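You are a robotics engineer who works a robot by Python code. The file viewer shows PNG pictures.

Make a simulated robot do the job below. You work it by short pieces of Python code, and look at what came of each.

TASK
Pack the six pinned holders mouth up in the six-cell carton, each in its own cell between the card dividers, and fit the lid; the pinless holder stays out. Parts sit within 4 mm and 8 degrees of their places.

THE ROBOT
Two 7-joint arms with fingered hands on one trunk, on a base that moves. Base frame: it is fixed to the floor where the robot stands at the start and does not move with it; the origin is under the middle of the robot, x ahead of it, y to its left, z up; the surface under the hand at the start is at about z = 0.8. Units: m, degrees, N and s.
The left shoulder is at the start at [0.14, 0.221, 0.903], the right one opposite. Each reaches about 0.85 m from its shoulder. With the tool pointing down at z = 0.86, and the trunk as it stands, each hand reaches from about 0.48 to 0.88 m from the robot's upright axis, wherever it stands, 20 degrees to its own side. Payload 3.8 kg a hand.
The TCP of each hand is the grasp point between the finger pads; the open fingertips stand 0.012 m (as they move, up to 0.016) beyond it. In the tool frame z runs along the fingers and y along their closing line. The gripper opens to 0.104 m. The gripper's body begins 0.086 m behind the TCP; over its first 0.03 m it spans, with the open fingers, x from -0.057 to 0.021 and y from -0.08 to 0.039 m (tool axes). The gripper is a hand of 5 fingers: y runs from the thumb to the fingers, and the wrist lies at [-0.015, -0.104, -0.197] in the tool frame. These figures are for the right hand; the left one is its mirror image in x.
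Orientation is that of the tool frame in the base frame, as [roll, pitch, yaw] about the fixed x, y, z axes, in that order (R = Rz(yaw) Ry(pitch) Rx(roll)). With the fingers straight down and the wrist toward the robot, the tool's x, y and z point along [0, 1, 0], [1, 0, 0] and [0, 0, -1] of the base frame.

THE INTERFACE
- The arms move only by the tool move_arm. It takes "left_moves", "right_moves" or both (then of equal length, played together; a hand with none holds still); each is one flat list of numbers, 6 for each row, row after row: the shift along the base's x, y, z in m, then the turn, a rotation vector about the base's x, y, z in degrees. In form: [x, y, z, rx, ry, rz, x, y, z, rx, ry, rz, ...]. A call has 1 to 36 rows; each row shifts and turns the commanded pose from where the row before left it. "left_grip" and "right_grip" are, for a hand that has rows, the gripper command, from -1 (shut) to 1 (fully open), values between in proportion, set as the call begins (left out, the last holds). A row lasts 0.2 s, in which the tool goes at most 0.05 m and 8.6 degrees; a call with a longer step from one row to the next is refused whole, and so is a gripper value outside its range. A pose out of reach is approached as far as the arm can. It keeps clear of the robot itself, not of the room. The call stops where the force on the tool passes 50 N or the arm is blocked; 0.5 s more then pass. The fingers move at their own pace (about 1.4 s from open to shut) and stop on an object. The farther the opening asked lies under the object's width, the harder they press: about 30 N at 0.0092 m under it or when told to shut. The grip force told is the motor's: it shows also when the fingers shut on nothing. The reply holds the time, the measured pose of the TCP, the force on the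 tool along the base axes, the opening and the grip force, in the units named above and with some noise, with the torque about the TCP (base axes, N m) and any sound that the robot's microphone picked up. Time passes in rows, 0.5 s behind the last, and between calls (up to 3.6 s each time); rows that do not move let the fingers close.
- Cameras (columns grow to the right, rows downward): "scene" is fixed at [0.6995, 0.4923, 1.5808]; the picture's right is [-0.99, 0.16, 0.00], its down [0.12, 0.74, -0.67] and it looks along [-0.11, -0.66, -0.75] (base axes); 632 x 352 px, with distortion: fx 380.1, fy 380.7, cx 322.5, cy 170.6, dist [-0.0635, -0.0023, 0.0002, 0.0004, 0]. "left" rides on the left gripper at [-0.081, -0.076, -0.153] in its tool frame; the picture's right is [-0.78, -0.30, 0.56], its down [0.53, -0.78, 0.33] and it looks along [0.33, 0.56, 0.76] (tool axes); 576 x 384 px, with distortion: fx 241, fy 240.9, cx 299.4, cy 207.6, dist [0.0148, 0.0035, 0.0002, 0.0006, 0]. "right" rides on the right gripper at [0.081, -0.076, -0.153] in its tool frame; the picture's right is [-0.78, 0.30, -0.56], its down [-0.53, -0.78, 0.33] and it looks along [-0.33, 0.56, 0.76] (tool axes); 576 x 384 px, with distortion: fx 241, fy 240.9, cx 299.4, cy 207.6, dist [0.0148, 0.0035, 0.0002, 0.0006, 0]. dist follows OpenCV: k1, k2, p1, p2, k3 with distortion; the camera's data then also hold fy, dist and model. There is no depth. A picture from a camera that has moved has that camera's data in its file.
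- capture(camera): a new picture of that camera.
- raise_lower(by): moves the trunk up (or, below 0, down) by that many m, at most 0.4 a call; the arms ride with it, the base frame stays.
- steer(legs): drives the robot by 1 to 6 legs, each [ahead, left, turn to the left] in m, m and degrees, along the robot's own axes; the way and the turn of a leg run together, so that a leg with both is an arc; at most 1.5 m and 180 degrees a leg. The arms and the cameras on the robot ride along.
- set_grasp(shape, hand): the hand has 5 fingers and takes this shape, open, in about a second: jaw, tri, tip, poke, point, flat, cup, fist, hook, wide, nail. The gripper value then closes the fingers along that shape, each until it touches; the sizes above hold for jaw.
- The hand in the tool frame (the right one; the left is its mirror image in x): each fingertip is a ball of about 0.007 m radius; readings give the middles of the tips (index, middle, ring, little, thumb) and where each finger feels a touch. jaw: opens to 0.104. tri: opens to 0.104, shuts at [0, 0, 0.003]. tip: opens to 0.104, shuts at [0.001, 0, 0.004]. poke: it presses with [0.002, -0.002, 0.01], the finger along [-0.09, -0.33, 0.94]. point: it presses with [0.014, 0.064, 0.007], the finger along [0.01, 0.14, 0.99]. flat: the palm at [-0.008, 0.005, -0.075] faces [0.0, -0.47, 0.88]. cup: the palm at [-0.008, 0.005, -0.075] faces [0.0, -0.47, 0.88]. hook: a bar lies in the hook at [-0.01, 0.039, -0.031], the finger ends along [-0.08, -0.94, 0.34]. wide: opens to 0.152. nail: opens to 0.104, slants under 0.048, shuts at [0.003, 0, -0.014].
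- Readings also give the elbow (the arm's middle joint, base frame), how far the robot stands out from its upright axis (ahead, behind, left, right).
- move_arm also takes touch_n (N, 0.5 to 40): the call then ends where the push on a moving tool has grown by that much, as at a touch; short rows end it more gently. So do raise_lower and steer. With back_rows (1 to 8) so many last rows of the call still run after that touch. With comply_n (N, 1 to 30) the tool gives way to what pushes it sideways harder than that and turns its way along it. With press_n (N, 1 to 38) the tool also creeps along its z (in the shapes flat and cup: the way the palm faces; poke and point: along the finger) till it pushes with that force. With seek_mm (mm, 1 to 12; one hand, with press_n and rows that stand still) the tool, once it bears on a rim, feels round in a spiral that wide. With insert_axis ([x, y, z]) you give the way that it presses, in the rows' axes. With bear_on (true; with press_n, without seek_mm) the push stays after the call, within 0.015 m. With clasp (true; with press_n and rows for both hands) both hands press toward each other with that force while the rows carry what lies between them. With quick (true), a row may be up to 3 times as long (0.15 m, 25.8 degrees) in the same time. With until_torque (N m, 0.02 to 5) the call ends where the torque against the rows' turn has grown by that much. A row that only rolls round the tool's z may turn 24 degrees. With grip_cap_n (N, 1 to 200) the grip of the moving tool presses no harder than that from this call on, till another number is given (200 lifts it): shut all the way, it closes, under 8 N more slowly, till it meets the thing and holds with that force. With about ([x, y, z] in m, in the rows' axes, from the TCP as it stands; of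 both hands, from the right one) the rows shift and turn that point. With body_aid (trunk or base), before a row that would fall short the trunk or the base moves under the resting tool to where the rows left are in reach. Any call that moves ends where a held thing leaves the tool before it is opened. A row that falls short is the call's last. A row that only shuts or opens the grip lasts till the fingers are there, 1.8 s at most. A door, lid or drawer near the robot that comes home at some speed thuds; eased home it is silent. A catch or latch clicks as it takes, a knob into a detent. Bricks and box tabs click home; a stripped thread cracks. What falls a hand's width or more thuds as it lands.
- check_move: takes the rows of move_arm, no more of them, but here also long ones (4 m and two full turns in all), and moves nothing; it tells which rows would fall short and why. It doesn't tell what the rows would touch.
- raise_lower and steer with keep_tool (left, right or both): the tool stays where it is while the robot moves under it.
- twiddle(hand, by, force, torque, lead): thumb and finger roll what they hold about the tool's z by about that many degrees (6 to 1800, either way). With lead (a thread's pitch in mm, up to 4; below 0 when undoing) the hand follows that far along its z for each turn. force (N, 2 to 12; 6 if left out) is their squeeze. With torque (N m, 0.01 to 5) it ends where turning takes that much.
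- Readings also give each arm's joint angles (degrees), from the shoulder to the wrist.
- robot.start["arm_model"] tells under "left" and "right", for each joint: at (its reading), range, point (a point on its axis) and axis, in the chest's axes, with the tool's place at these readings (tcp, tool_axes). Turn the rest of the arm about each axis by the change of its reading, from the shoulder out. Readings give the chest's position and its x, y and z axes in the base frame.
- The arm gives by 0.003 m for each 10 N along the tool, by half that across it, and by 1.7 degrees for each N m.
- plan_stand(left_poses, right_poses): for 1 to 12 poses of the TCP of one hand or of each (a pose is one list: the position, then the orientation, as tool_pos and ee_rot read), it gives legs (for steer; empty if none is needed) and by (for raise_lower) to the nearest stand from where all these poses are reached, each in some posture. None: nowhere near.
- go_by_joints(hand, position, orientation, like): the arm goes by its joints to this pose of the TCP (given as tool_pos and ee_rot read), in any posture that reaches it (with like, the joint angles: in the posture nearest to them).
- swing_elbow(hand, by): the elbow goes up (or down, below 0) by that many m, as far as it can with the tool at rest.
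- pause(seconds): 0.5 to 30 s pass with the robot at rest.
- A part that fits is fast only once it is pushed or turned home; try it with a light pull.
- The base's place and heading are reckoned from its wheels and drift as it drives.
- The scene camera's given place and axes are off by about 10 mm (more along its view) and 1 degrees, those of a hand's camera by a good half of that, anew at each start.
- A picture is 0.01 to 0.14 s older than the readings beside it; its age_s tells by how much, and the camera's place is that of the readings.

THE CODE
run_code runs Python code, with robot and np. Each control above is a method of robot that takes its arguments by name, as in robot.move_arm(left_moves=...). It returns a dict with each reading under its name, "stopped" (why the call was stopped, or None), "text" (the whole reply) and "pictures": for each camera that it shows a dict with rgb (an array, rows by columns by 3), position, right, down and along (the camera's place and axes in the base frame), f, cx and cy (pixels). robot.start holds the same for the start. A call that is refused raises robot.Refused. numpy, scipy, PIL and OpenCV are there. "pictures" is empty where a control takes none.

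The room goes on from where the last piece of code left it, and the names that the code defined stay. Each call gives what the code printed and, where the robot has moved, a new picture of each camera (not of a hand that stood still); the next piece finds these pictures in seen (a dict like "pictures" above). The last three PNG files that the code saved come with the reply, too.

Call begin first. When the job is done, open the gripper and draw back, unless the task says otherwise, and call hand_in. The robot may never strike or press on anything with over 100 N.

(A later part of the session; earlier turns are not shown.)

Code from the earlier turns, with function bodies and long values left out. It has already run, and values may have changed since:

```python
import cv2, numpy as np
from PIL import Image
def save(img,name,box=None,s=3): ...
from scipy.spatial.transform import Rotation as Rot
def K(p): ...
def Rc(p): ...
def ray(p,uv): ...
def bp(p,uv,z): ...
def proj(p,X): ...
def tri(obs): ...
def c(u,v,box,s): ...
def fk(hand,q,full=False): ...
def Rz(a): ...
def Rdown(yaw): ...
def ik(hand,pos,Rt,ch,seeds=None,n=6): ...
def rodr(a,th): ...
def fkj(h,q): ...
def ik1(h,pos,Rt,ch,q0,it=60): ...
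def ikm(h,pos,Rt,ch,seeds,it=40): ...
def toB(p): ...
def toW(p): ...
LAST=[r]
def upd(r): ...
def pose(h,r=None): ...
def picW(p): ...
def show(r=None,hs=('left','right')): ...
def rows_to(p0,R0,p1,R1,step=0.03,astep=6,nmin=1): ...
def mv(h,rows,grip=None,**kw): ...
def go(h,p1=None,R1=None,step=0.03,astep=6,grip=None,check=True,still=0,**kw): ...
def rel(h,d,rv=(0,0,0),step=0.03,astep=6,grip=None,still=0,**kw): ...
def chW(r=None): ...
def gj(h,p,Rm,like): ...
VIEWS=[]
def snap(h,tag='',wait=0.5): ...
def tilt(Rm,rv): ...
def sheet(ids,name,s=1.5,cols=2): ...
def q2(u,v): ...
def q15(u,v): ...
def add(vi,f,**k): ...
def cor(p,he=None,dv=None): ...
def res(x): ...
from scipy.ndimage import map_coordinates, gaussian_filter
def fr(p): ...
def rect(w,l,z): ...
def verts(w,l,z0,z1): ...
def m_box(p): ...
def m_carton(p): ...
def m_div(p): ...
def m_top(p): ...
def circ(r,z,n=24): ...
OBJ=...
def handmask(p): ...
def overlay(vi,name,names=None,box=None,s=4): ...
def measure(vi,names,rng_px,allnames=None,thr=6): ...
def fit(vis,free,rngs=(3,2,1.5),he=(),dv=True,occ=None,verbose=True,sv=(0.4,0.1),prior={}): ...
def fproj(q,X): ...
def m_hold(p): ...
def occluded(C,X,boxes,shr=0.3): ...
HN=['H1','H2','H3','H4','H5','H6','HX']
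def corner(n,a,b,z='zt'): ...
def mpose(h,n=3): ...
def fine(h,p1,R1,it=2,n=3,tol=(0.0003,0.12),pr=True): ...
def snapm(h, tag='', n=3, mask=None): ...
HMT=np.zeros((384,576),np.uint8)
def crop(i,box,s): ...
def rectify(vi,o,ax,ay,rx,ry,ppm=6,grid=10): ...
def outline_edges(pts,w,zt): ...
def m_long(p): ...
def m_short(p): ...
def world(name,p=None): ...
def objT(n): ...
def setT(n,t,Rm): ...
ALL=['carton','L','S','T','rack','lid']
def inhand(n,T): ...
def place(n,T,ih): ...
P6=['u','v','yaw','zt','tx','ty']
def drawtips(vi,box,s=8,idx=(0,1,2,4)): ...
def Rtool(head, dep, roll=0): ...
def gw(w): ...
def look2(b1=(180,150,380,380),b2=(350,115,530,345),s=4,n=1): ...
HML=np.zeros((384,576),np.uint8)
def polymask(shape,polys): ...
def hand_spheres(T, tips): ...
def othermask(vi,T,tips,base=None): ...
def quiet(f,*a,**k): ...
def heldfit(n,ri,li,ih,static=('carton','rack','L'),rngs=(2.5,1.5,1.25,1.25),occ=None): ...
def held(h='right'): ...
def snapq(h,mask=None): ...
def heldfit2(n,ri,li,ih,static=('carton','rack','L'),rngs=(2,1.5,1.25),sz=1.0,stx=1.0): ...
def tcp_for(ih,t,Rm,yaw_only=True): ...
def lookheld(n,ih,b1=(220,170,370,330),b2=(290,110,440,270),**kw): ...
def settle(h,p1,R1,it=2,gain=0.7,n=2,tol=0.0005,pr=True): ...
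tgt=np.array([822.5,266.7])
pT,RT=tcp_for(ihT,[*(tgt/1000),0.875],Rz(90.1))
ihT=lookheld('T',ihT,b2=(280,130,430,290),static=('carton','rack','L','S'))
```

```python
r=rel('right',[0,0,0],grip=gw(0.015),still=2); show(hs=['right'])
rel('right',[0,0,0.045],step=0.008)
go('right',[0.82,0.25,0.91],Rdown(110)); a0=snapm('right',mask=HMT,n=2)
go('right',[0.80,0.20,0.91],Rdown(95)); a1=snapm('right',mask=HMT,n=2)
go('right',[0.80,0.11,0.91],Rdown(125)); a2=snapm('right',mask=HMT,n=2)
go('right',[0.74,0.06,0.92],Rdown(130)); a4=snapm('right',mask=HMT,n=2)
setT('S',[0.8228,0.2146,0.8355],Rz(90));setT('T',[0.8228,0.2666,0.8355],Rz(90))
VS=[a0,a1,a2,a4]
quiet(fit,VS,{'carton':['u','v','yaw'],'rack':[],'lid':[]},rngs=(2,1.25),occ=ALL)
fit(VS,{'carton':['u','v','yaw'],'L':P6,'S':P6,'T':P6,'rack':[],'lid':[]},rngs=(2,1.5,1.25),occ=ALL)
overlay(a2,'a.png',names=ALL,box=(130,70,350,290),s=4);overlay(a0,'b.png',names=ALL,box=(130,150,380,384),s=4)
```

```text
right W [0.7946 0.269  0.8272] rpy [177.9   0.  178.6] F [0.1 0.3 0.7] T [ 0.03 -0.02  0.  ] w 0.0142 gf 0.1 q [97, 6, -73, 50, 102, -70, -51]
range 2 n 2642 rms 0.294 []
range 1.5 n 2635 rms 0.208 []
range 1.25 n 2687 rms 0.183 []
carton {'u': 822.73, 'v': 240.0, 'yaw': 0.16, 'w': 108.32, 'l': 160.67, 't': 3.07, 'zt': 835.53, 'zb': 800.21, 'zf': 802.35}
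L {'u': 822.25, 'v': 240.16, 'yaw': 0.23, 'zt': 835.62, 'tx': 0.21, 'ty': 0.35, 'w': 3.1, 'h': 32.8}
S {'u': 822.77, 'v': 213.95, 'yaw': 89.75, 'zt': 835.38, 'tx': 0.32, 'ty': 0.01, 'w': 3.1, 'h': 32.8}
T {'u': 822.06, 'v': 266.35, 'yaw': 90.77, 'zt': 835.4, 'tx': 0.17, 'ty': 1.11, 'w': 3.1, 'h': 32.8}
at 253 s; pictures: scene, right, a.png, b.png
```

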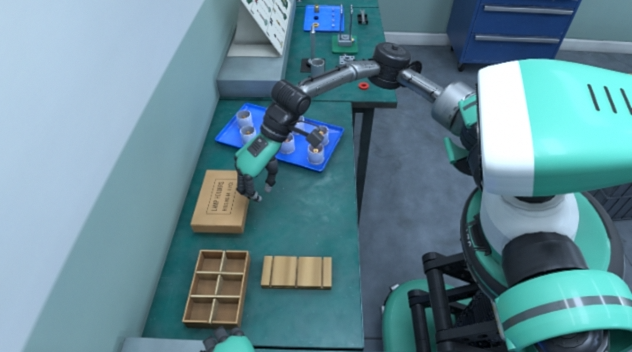

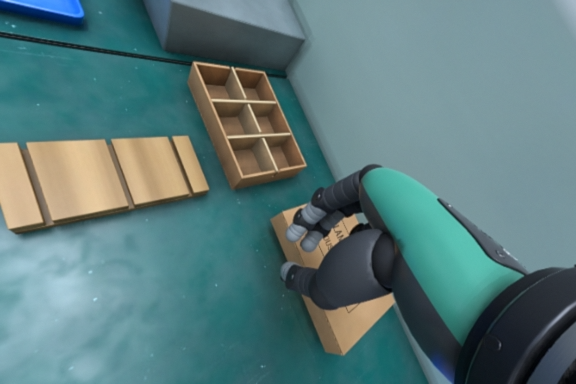

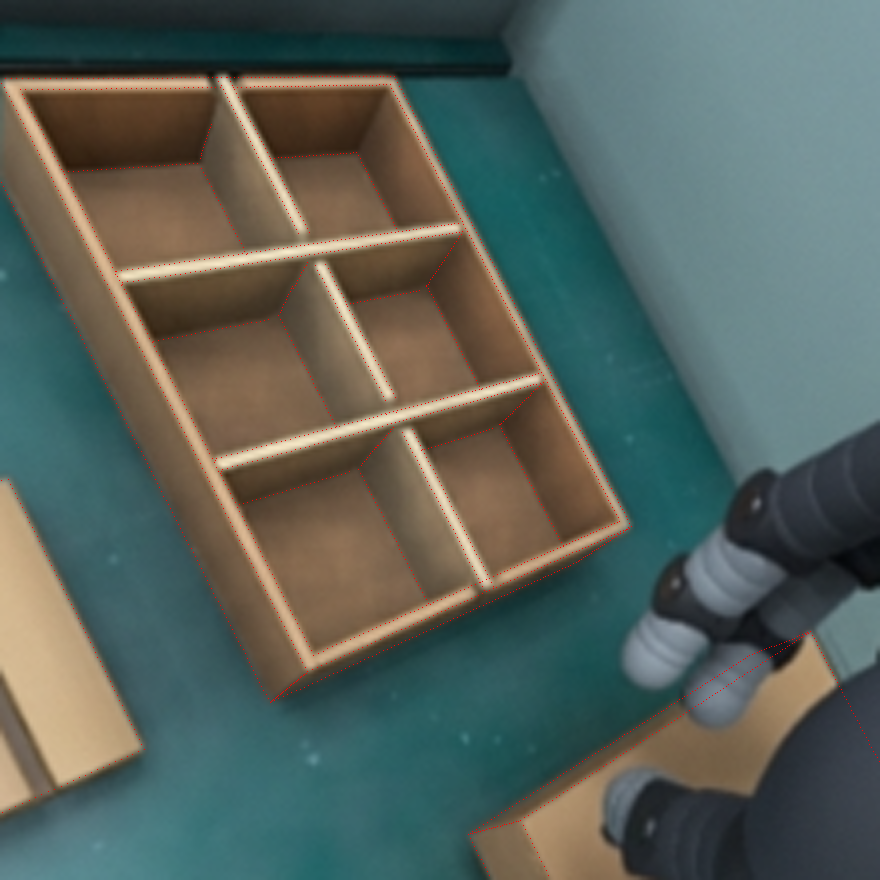

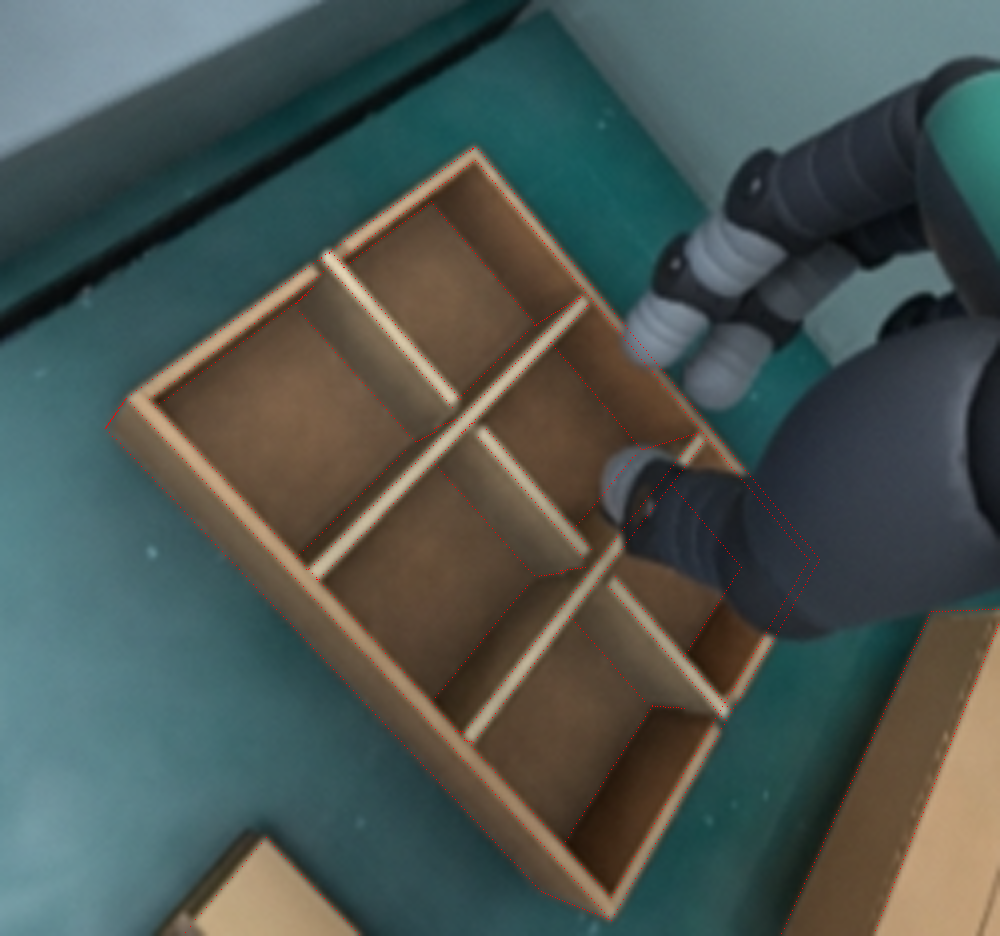

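```python
GRID={n:dict(OBJ[n][1]) for n in ['carton','L','S','T']}
go('right',[0.70,-0.08,0.93],Rdown(110))
r=upd(robot.set_grasp(shape='tip',hand='right')); print(r['right_fingertips'])
r=rel('right',[0,0,0],grip=gw(0.042)); print(r['right_fingertips'],r['right_grip_width'])
r=rel('right',[0,0,0],grip=gw(0.060)); print(r['right_fingertips'],r['right_grip_width'])
go('right',[0.66,-0.25,0.90],tilt(Rdown(120),[0,-15,0])); b0=snapm('right',n=2)
go('right',[0.62,-0.28,0.90],Rdown(110)); b1=snapm('right',n=2)
go('right',[0.6288,-0.158,0.90],Rdown(110)); b2=snapm('right',n=2)
sheet([b0,b1,b2],'a.png',s=1.5)
Image.fromarray(np.hstack([crop(b0,(130,150,370,330),4)])).save('b.png')
```

```text
[[0.0008, 0.0585, 0.0021], [-0.0086, -0.0042, -0.0429], [-0.0254, -0.0071, -0.0542], [-0.0357, -0.008, -0.0626], [-0.0002, -0.0591, 0.0019]]
[[-0.0006, 0.0272, 0.0034], [-0.0095, -0.0039, -0.047], [-0.025, -0.0067, -0.0553], [-0.0357, -0.008, -0.0626], [-0.0006, -0.0277, 0.0033]] 0.0417
[[-0.0001, 0.0372, 0.0039], [-0.0095, -0.0039, -0.047], [-0.025, -0.0067, -0.0553], [-0.0364, -0.0079, -0.0619], [-0.0006, -0.0376, 0.0037]] 0.0582
at 265 s; pictures: scene, right, a.png, b.png
```

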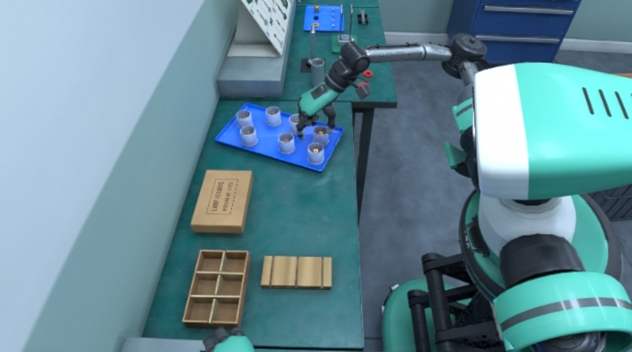

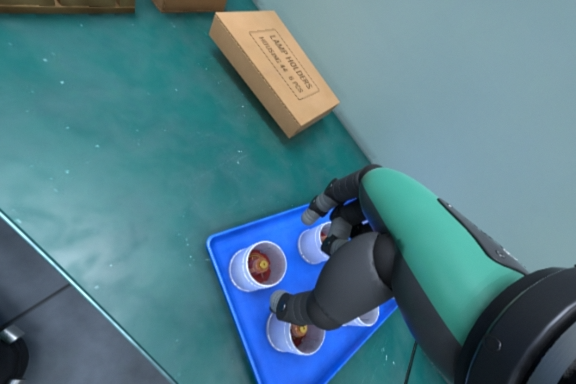

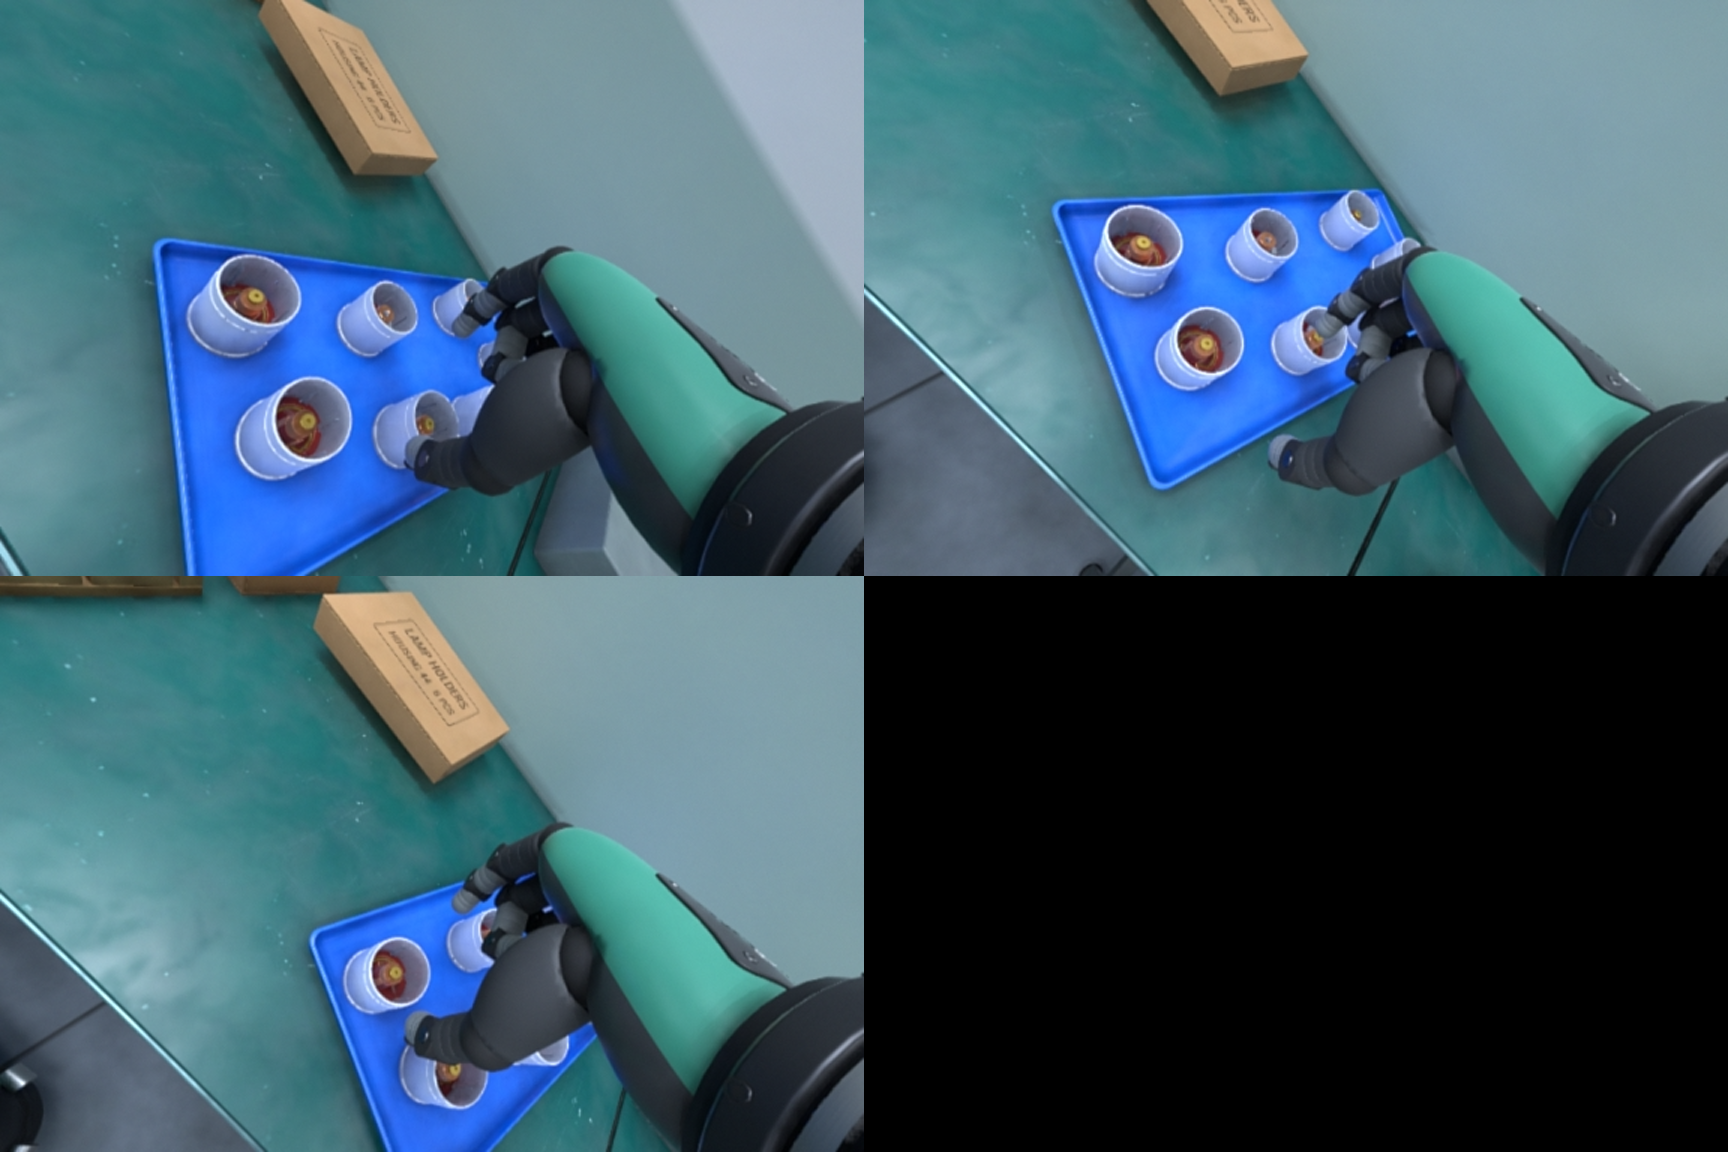

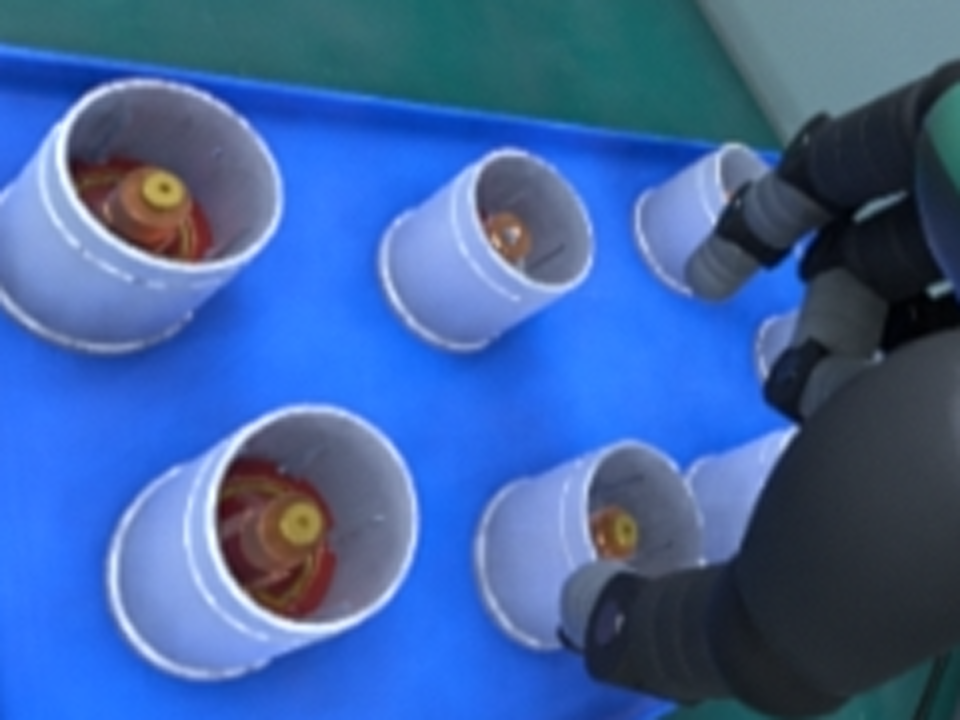

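```python
import inspect
_measure_old=measure
def measure_h(vi,n,rng_px,boxes,thr=4):
    p=VIEWS[vi];q=cor(p);img=p['rgb'].astype(float)[...,:2].mean(2);H,W_=img.shape;hm=handmask(p)
    E=world(n)[0];ei=np.arange(len(E));ts=np.full(len(E),.5);X=E.mean(1);D=E[:,1]-E[:,0];D/=np.linalg.norm(D,axis=1)[:,None]
    m=len(E)//3;sign=np.r_[np.ones(m),-np.ones(m),np.ones(m)]; ax=objT(n)[1][:,2]; out=np.cross(D,ax)*sign[:,None]
    dep=(X-q['position'])@q['along']
    ok=~occluded(q['position'],X,boxes)&(dep>0.05)&(dep/np.linalg.norm(X-q['position'],axis=1)>0.5)
    if not ok.any(): return []
    ei,ts,X,D,out=ei[ok],ts[ok],X[ok],D[ok],out[ok]
    uv=fproj(q,X);T=fproj(q,X+D*1e-4)-uv;T/=np.linalg.norm(T,axis=1)[:,None];N=np.c_[-T[:,1],T[:,0]]
    N*=np.sign(((fproj(q,X+out*1e-4)-uv)*N).sum(1))[:,None]
    ok=(uv[:,0]>5)&(uv[:,0]<W_-6)&(uv[:,1]>5)&(uv[:,1]<H-6); ok[ok]=hm[uv[ok,1].astype(int),uv[ok,0].astype(int)]==0
    if not ok.any(): return []
    ei,ts,uv,T,N=ei[ok],ts[ok],uv[ok],T[ok],N[ok]
    sg=np.arange(-rng_px-1,rng_px+1.01,0.25);prof=0
    for dt in(-1,0,1):
        G=uv[:,None]+N[:,None]*sg[None,:,None]+T[:,None]*dt*0.8
        prof=prof+map_coordinates(img,[G[...,1],G[...,0]],order=1,mode='nearest')/3
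    g=-(prof[:,6:]-prof[:,:-6])/1.5;s2=sg[3:-3];j=g.argmax(1);ok=(j>0)&(j<len(s2)-1)&(g.max(1)>thr);j=np.clip(j,1,len(s2)-2);ii=np.arange(len(j))
    den=g[ii,j-1]-2*g[ii,j]+g[ii,j+1];off=s2[j]+0.125*(g[ii,j-1]-g[ii,j+1])/np.where(np.abs(den)<1e-9,-1,den)
    return [(vi,n,ei[ok],ts[ok],(uv+N*off[:,None])[ok],N[ok],np.clip(g.max(1)[ok]/25,0.3,1))] if ok.any() else []
def measure(vi,names,rng_px,allnames=None,thr=6):
    boxes=sum([world(n)[1] for n in (allnames or names)],[])
    hs=[n for n in names if n[0]=='H']; rest=[n for n in names if n[0]!='H']
    return (_measure_old(vi,rest,rng_px,allnames or names,thr) if rest else [])+sum([measure_h(vi,n,rng_px,boxes) for n in hs],[])
def m_hold(p): return circ(p['r'],p['zt'],40)+circ(p['r']-p['t'],p['zt'],40)+circ(p['rf'],p['zt']-p['h'],40),[((-1e6,p['r'],p['zt']-p['h']),(0,0,p['zt']-0.5))]
for n in HN: OBJ[n]=(m_hold,OBJ[n][1])
HMP=polymask((384,576),[[(296,215),(310,196),(330,174),(380,158),(445,192),(530,262),(576,262),(576,384),(450,384),(395,305),(330,335),(268,320),(264,295),(275,284),(305,288),(318,262),(316,235),(305,230)]])
for v in (b0,b1,b2): VIEWS[v]['mask']=HMP
HV2=[9,10,11,12,13,b0,b1,b2]
fit(HV2,{**{n:['u','v','zt','r','t','rf','h'] for n in HN},'lid':[]},rngs=(2,1.5,1.5),dv=True,occ=HN+['lid'])
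print([VIEWS[v]['dv'].round(1) for v in HV2])
overlay(b0,'a.png',names=HN,box=(110,150,350,330),s=5)
```

```text
range 2 n 4393 rms 0.192 []
range 1.5 n 4505 rms 0.191 []
range 1.5 n 4504 rms 0.191 []
H1 {'u': 629.12, 'v': -157.37, 'yaw': 0.0, 'r': 21.76, 'zt': 847.86, 't': 1.91, 'rf': 23.18, 'h': 40.93}
H2 {'u': 616.65, 'v': -230.46, 'yaw': 0.0, 'r': 21.76, 'zt': 848.13, 't': 1.89, 'rf': 23.15, 'h': 41.02}
H3 {'u': 689.59, 'v': -280.36, 'yaw': 0.0, 'r': 21.76, 'zt': 848.09, 't': 1.96, 'rf': 23.16, 'h': 41.53}
H4 {'u': 763.97, 'v': -316.37, 'yaw': 0.0, 'r': 21.88, 'zt': 848.01, 't': 2.23, 'rf': 23.24, 'h': 41.04}
H5 {'u': 826.02, 'v': -225.84, 'yaw': 0.0, 'r': 22.05, 'zt': 847.71, 't': 2.58, 'rf': 23.25, 'h': 41.31}
H6 {'u': 849.6, 'v': -297.16, 'yaw': 0.0, 'r': 22.11, 'zt': 847.74, 't': 2.81, 'rf': 23.37, 'h': 40.73}
HX {'u': 714.07, 'v': -197.56, 'yaw': 0.0, 'r': 21.76, 'zt': 847.89, 't': 1.92, 'rf': 23.15, 'h': 41.42}
[array([ 0.3, -0.4,  0.7,  0.1,  0.1, -0. ]), array([-0.5,  0.4, -0.3, -0.1, -0.1, -0. ]), array([ 0.3,  0.5, -0.4,  0. ,  0.1,  0.1]), array([-0.5, -0.1, -0.6,  0. , -0.1,  0. ]), array([ 0.2, -0.2,  0.2,  0. ,  0.1, -0. ]), array([-0.1,  0.2,  0.2,  0. , -0. , -0. ]), array([-0. ,  0. , -0.4,  0. ,  0. ,  0. ]), array([ 0.1,  0.8, -0.7,  0. ,  0. ,  0. ])]
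at 265 s; pictures: a.png
```

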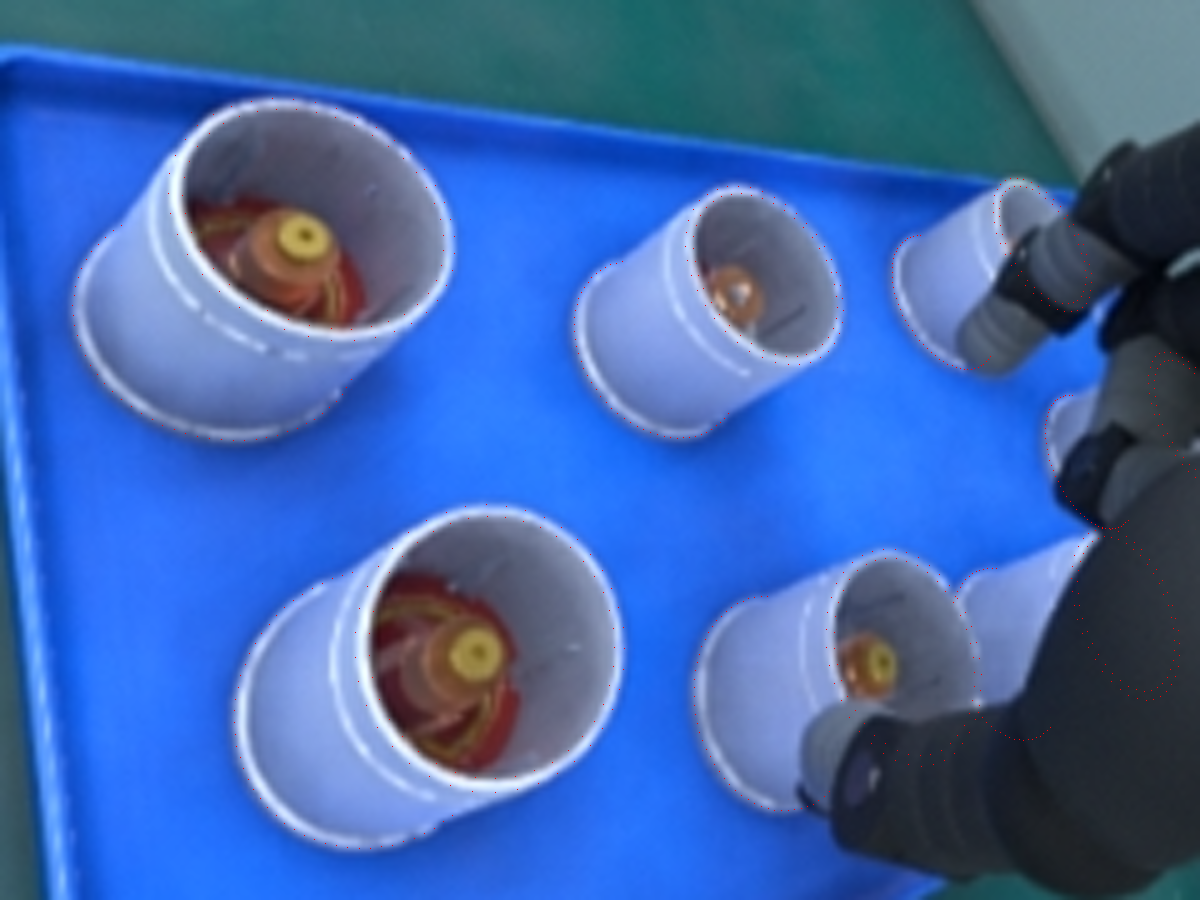

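```python
for n in HN: OBJ[n][1].update(r=21.76,t=1.9,rf=23.17,h=41.1,zt=848.0,tx=0.,ty=0.)
TRAY={n:dict(OBJ[n][1]) for n in HN}
def approach(n,yaw,zg=0.8445):
    p=OBJ[n][1]; c_=np.array([p['u'],p['v']])/1000; Rm=Rdown(yaw)
    go('right',[*c_,0.905],Rm,grip=gw(0.062),still=1)
    go('right',[*c_,0.872],Rm,step=0.015,still=2)
    a=snapm('right',mask=HMP,n=2); T=VIEWS[a]['tool']
    fit([a],{n:['u','v']},rngs=(2,1.5),dv=False,occ=[n],verbose=False)
    c2=np.array([p['u'],p['v']])/1000; print('shift of holder',((c2-c_)*1000).round(2),'TCP',(T[0]*1000).round(1))
    assert np.linalg.norm(c2-c_)<0.003
    tgt=np.r_[(c2*0.6+c_*0.4),zg]
    d=tgt-T[0]; a_=Rot.from_matrix(Rm@T[1].T).as_rotvec(degrees=True)
    rel('right',[d[0],d[1],-0.004],a_)
    r=rel('right',[0,0,d[2]+0.004],step=0.005,touch_n=2.5); show(hs=['right'])
    assert not r['stopped']
    return settle('right',tgt,Rm,it=1,tol=0.0009)
G0=approach('H1',135)
g0=snapq('right',HMP)
r=rel('right',[0,0,0],grip=-1,grip_cap_n=8,still=6); show(hs=['right']); print(r['right_fingertips'],r['right_mean force'])
g1=snapq('right',HMP)
r=rel('right',[0,0,0.005],step=0.002); upd(robot.pause(seconds=5)); show(hs=['right']); print(LAST[0]['text'][:0],LAST[0].get('right_mean force'))
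g2=snapq('right',HMP)
Image.fromarray(np.hstack([crop(i,(220,190,340,320),5) for i in [g0,g1,g2]])).save('a.png')
```

```text
H1 {'u': 630.68, 'v': -157.21, 'yaw': 0.0, 'r': 21.76, 'zt': 848.0, 't': 1.9, 'rf': 23.17, 'h': 41.1, 'tx': 0.0, 'ty': 0.0}
shift of holder [1.56 0.16] TCP [ 631.3 -158.   871.8]
right W [ 0.6283 -0.1571  0.844 ] rpy [-179.9    0.   135. ] F [ 0.5  0.4 -0.7] T [-0.02  0.02 -0.01] w 0.061 gf 0.1 q [96, 96, -78, 117, 109, -58, -30]
settle right [ 632.03 -156.09  844.9 ] err mm [-1.97 -1.19 -0.4 ] deg [ 0.28 -0.14  0.  ] F [-0.27  0.61 -0.15  0.    0.    0.02]
right W [ 0.632  -0.1561  0.8449] rpy [-179.7    0.1  135. ] F [-0.3 -0.6  0.5] T [ 0.02 -0.03  0.03] w 0.0385 gf 7.7 q [96, 96, -78, 116, 109, -58, -30]
  >> right_touch: [[0.0013, 0.0199, 0.0036], -, -, -, [-0.0002, -0.0237, 0.0026]]
[[-0.0005, 0.0252, 0.0046], [-0.0086, -0.0034, -0.0589], [-0.0249, -0.0062, -0.0648], [-0.0379, -0.0061, -0.0711], [-0.0002, -0.0285, 0.0029]] [-0.07, 0.02, -0.04]
right W [ 0.629  -0.1574  0.8496] rpy [-179.7    0.1  135. ] F [-1.  -0.2 -0.4] T [-0.04 -0.02  0.  ] w 0.0382 gf 8.3 q [97, 96, -77, 116, 109, -59, -29]
  >> right_touch: [[0.0006, 0.0201, 0.0042], -, -, -, [-0.0001, -0.023, 0.0034]]
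 [-0.07, -0.03, -0.15]
at 283 s; pictures: scene, right, a.png
```

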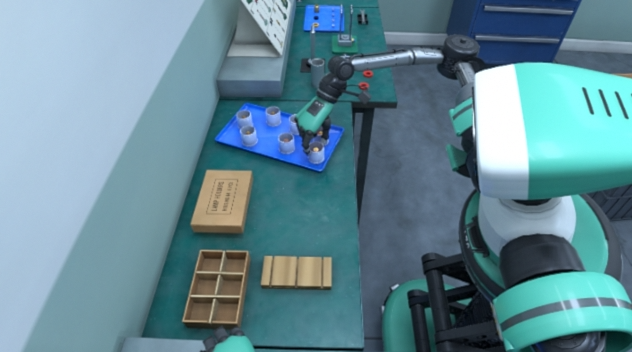

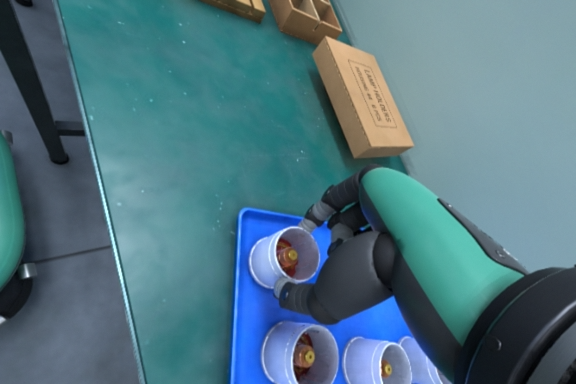

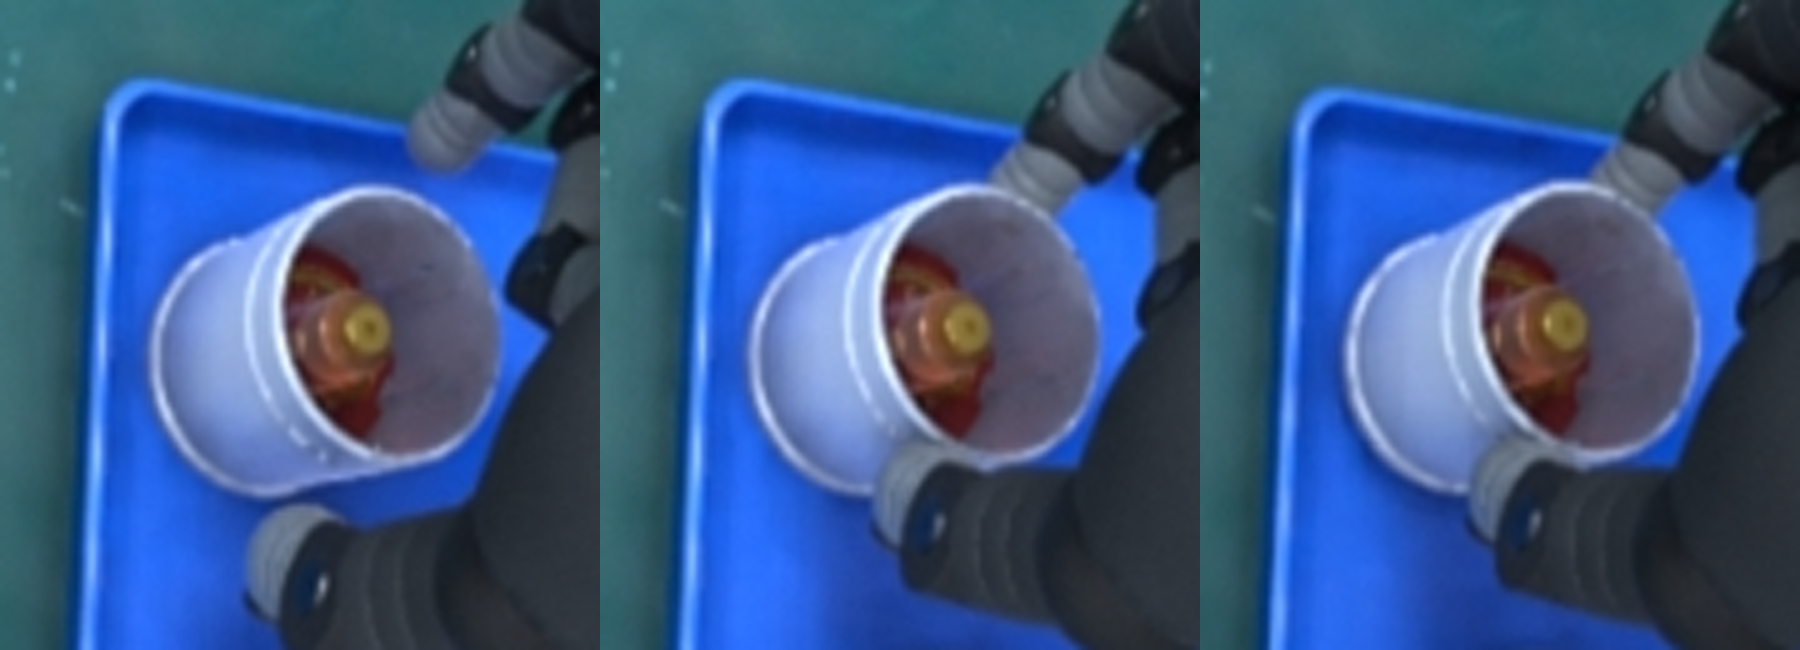

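```python
HMH=polymask((384,576),[[(296,222),(308,198),(330,174),(380,158),(445,192),(530,262),(576,262),(576,384),(450,384),(395,305),(330,328),(272,305),(270,284),(282,275),(315,280),(324,262),(322,235),(308,232)]])
GRIDN=['carton','L','S','T']
def cellc(i,j):
    # i: 0 near, 1 far; j: 0 right .. 2 left ; from the measured walls and dividers
    def line(n,off=0,axis=None):
        t,Rm=objT(n); t=t[:2]*1000
        nx=Rm[:2,0] if axis is None else Rm[:2,axis]
        return nx,nx@t+off
    p=OBJ['carton'][1]; wi=p['w']/2-p['t']; li=p['l']/2-p['t']
    U=[line('carton',-wi,0),line('L',-1.55)] if i==0 else [line('L',1.55),line('carton',wi,0)]
    V=[[line('carton',-li,1),line('S',-1.55)],[line('S',1.55),line('T',-1.55)],[line('T',1.55),line('carton',li,1)]][j]
    A=np.array([U[0][0]+U[1][0],V[0][0]+V[1][0]]);b=np.array([U[0][1]+U[1][1],V[0][1]+V[1][1]]);x=np.linalg.solve(A,b)
    return x,[(W_[1][1]-W_[1][0]@x)-(W_[0][1]-W_[0][0]@x) for W_ in (U,V)]
for i in (0,1):
    for j in range(3): print(i,j,cellc(i,j))
PLACED=[]
def foot(n):
    t,Rm=objT(n); return (t-Rm[:,2]*0.043)*1000
def holdfit(n,ih,save_=None,n_=2,refit=True):
    a=snapm('right',mask=HMH,n=n_); T=VIEWS[a]['tool']; place(n,T,ih); occ=GRIDN+['lid','rack',n]+PLACED
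    if refit: quiet(fit,[a],{s_:[] for s_ in GRIDN},rngs=(2,1.25),occ=occ,sv=(0.8,0.15))
    p=OBJ[n][1]
    quiet(fit,[a],{n:['u','v','zt','tx','ty']},rngs=(2.5,1.5,1.5),dv=False,occ=[n]+GRIDN,prior={(n,'zt'):(p['zt'],0.4)})
    ih2=inhand(n,T); t,Rm=objT(n)
    print('  TCP',(T[0]*1000).round(1),'top',(t*1000).round(1),'foot',foot(n).round(1),'axis',np.degrees(Rm[:2,2]).round(1),'in hand',(ih2[0]*1000).round(1),'dv',VIEWS[a].get('dv',np.zeros(6)).round(1),'F',mpose.F[:3].round(2))
    if save_:
        l=snapq('left',HML); q=cor(VIEWS[l]); uv=fproj(q,(t-[0,0,0.025])[None])[0].astype(int)
        Image.fromarray(np.hstack([overlay(a,None,names=occ,box=(200,180,360,340),s=5),overlay(l,None,names=occ,box=(uv[0]-70,uv[1]-80,uv[0]+70,uv[1]+80),s=5)])).save(save_)
    return a,ih2
n='H1'; ihH=inhand(n,G0); print(ihH[0])
def carry(cell,ih,yaw=135):
    rel('right',[0,0,0.912-pose('right')[0][2]],step=0.012); assert held()
    p0,R0=pose('right'); Rm=Rdown(yaw)
    go('right',[0.73,-0.05,0.912],Rm,step=0.025); assert held()
    c_=cellc(*cell)[0]/1000; tg=np.r_[c_,0]-Rm@ih[0]
    go('right',[tg[0],tg[1],0.912],Rm,step=0.02,still=1); assert held()
    go('right',[tg[0],tg[1],0.897],Rm,step=0.005); show(hs=['right'])
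carry((0,0),ihH)
a,ihH=holdfit(n,ihH,'a.png')
```

```text
0 0 (array([796.3492, 187.5851]), [np.float64(49.12304733085443), np.float64(49.85604608789899)])
0 1 (array([796.17  , 240.0269]), [np.float64(49.06235138319471), np.float64(48.825169359414105)])
0 2 (array([795.9911, 292.3709]), [np.float64(49.00176877377453), np.float64(49.63829792140734)])
1 0 (array([848.9908, 187.5454]), [np.float64(49.957116513152755), np.float64(49.47796113111994)])
1 1 (array([848.8107, 240.2679]), [np.float64(50.018137231669584), np.float64(49.7644509620296)])
1 2 (array([848.6312, 292.8009]), [np.float64(50.078938657880826), np.float64(49.07704764272876)])
[ 0.0001 -0.0018 -0.0031]
right W [0.7976 0.1901 0.8966] rpy [179.9   0.3 134.9] F [-0.6  0.3  0.3] T [-0.    0.01  0.  ] w 0.0383 gf 8.0 q [108, 27, -81, 82, 83, -64, 11]
  >> right_touch: [[0.0013, 0.0198, 0.0043], -, -, -, [0.0, -0.0229, 0.0029]]
  TCP [798.4 189.5 896. ] top [797.2 189.7 899.1] foot [796.2 189.1 856.1] axis [1.3 0.8] in hand [ 1.  -0.7 -3.2] dv [-0.2  0.  -0.6  0.  -0.   0. ] F [-0.42  0.07  0.35]
at 291 s; pictures: scene, right, a.png
```

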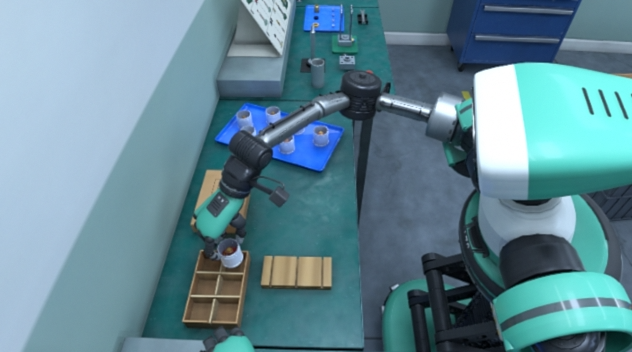

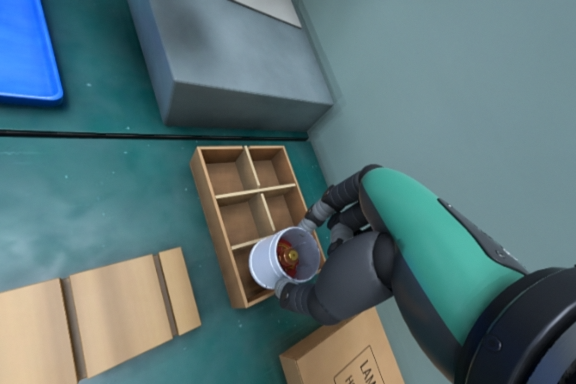

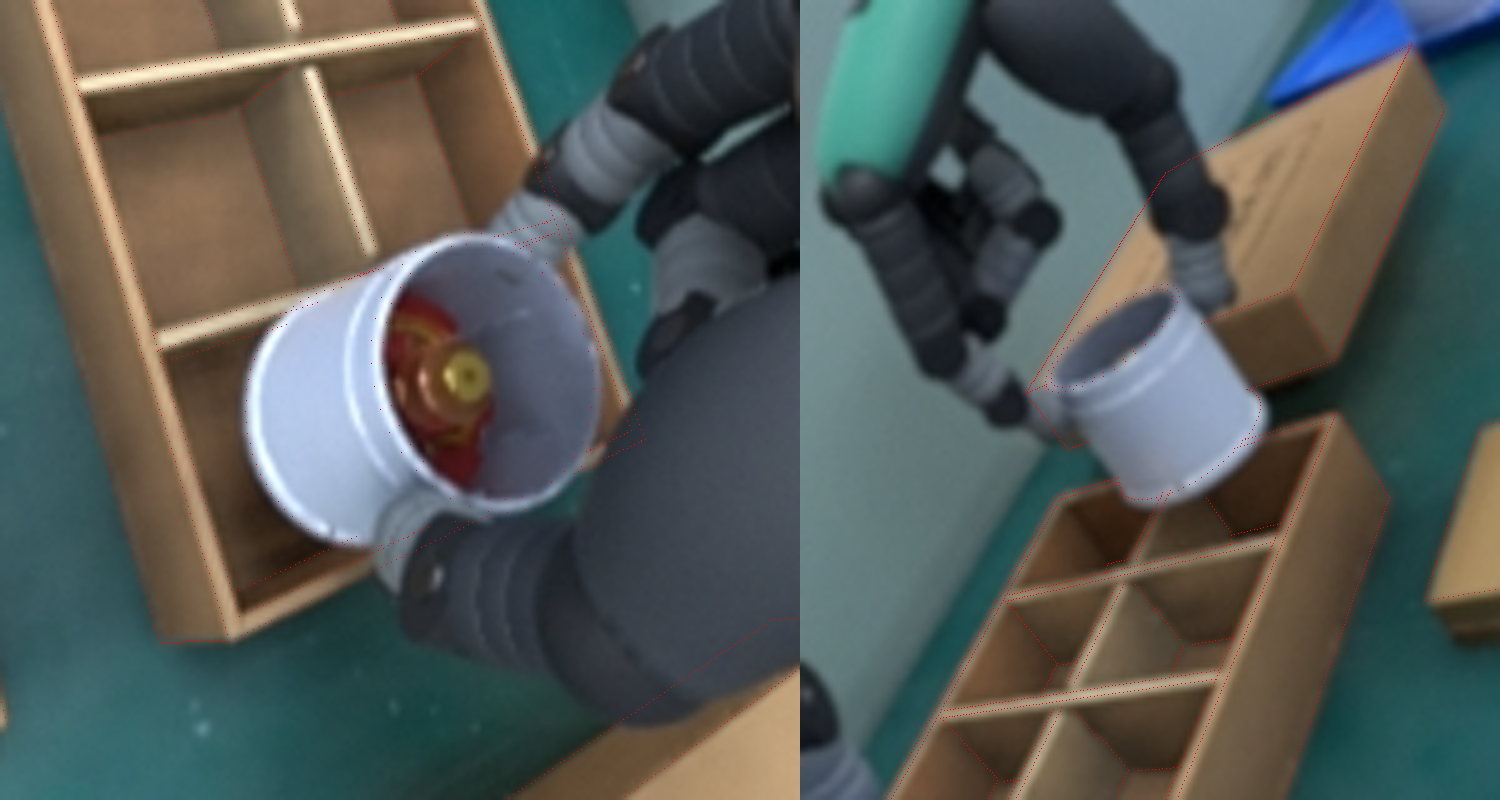

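```python
def stepdown(n,ih,cell,zfoot,gain=0.8,tiltfix=False,save_=None,touch=None):
    c_=cellc(*cell)[0]; f=foot(n); e=(c_-f[:2])*gain/1000; rv=np.zeros(3)
    if tiltfix:
        ax=objT(n)[1][:,2]; rv=np.degrees(np.cross(ax,[0,0,1]))*0.8
        e=e-np.cross(np.radians(rv),[0,0,-0.04])[:2]
    kw=dict(touch_n=touch) if touch else {}
    r=rel('right',[e[0],e[1],(zfoot-f[2])/1000],rv,step=0.002,**kw)
    if r['stopped']: print('STOPPED',r['stopped'])
    a,ih=holdfit(n,ih,save_); print('   err',(c_-foot(n)[:2]).round(2))
    return r,ih
r,ihH=stepdown(n,ihH,(0,0),846,tiltfix=True)
r,ihH=stepdown(n,ihH,(0,0),839,save_='a.png')
```

```text
TCP [798.  188.6 884.6] top [796.5 188.1 887.9] foot [796.2 187.8 844.9] axis [0.5 0.4] in hand [ 0.6 -1.4 -3.3] dv [ 0.2  0.5 -1.7 -0.  -0.  -0. ] F [ 0.47  0.19 -0.45]
   err [ 0.18 -0.17]
  TCP [797.6 188.6 879.6] top [796.4 187.4 882.9] foot [796.1 187.  839.9] axis [0.4 0.5] in hand [-0.  -1.6 -3.4] dv [ 0.3  1.  -1.1 -0.1  0.  -0.1] F [-0.24 -0.91  0.15]
   err [0.24 0.54]
at 296 s; pictures: scene, right, a.png
```

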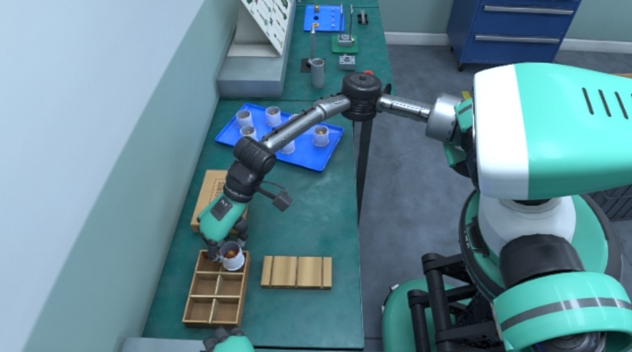

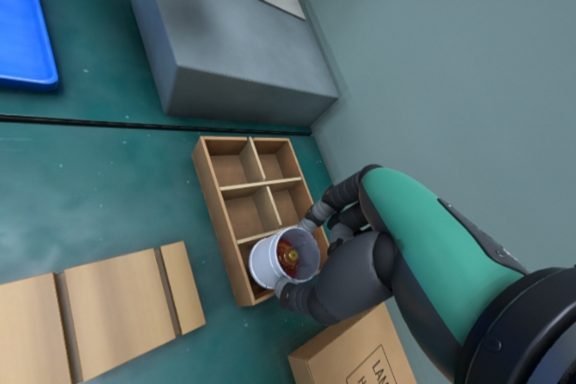

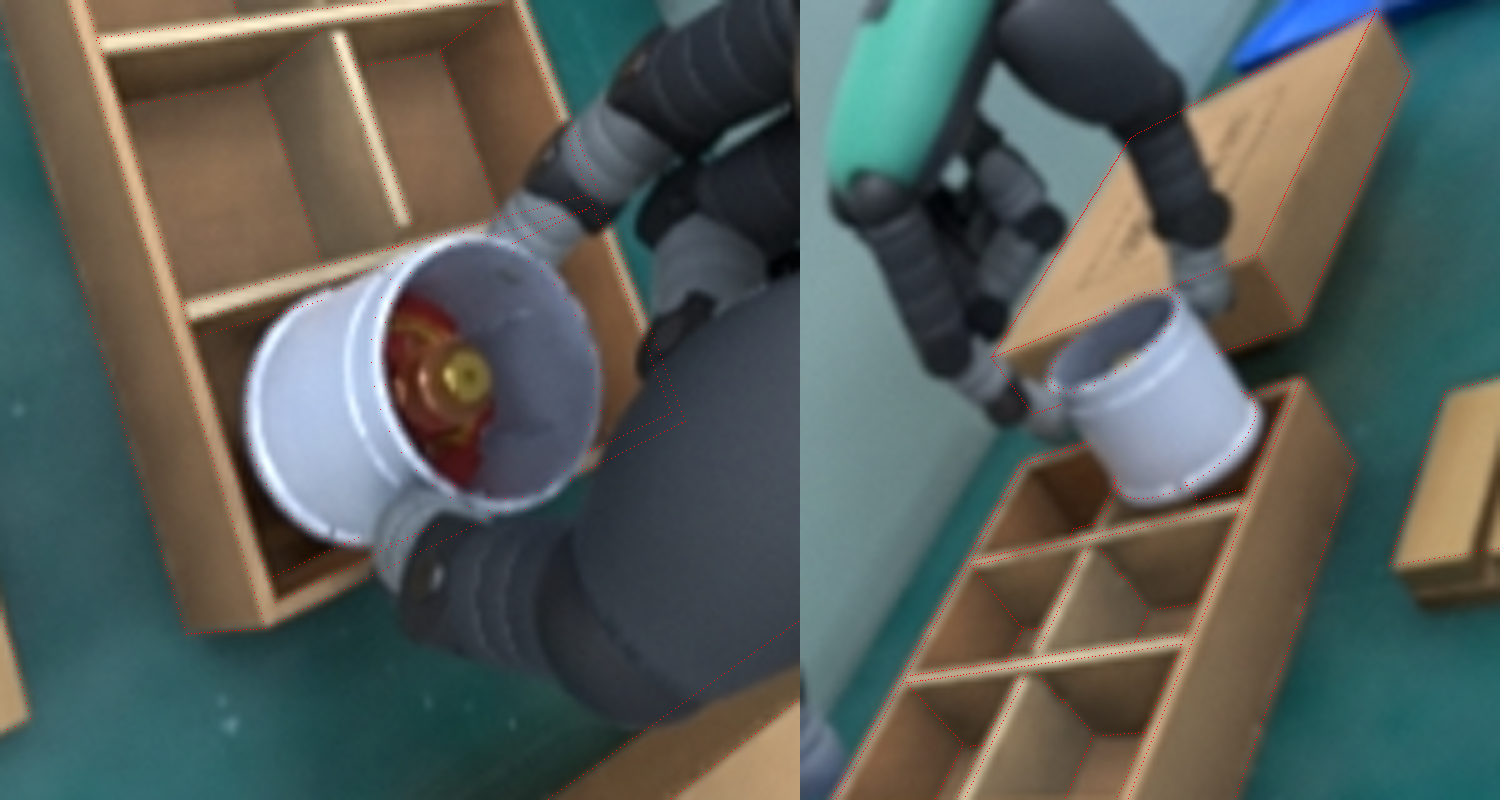

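```python
r,ihH=stepdown(n,ihH,(0,0),826,touch=2)
if not r['stopped']:
    r,ihH=stepdown(n,ihH,(0,0),806,touch=2,save_='a.png'); show(hs=['right'])
```

```text
TCP [796.8 189.  867.1] top [795.9 187.9 870.4] foot [795.9 187.6 827.4] axis [-0.   0.5] in hand [-0.1 -1.4 -3.3] dv [ 0.2  0.9  0.3 -0.1  0.  -0.1] F [-0.64 -0.12 -0.05]
   err [0.46 0.03]
STOPPED stopped in row 11 (right hand): the force on the tool changed by as much as was asked; the commanded pose now lies on the row's line, as far along as the tool got
  TCP [797.2 189.3 847. ] top [796.9 188.2 850.3] foot [797.  187.8 807.3] axis [-0.2  0.6] in hand [-0.6 -0.9 -3.3] dv [ 0.5  0.8 -0.9 -0.   0.1 -0. ] F [ 0.27 -0.1  -0.15]
   err [-0.69 -0.21]
right W [0.7972 0.1892 0.847 ] rpy [179.4   0.2 134.9] F [ 0.4  0.4 -0.5] T [-0.    0.02 -0.03] w 0.0389 gf 7.9 q [103, 29, -82, 85, 78, -59, 12]
  >> right_touch: [[0.0002, 0.0203, 0.0033], -, -, -, [-0.0012, -0.0237, 0.0032]]
at 303 s; pictures: scene, right, a.png
```

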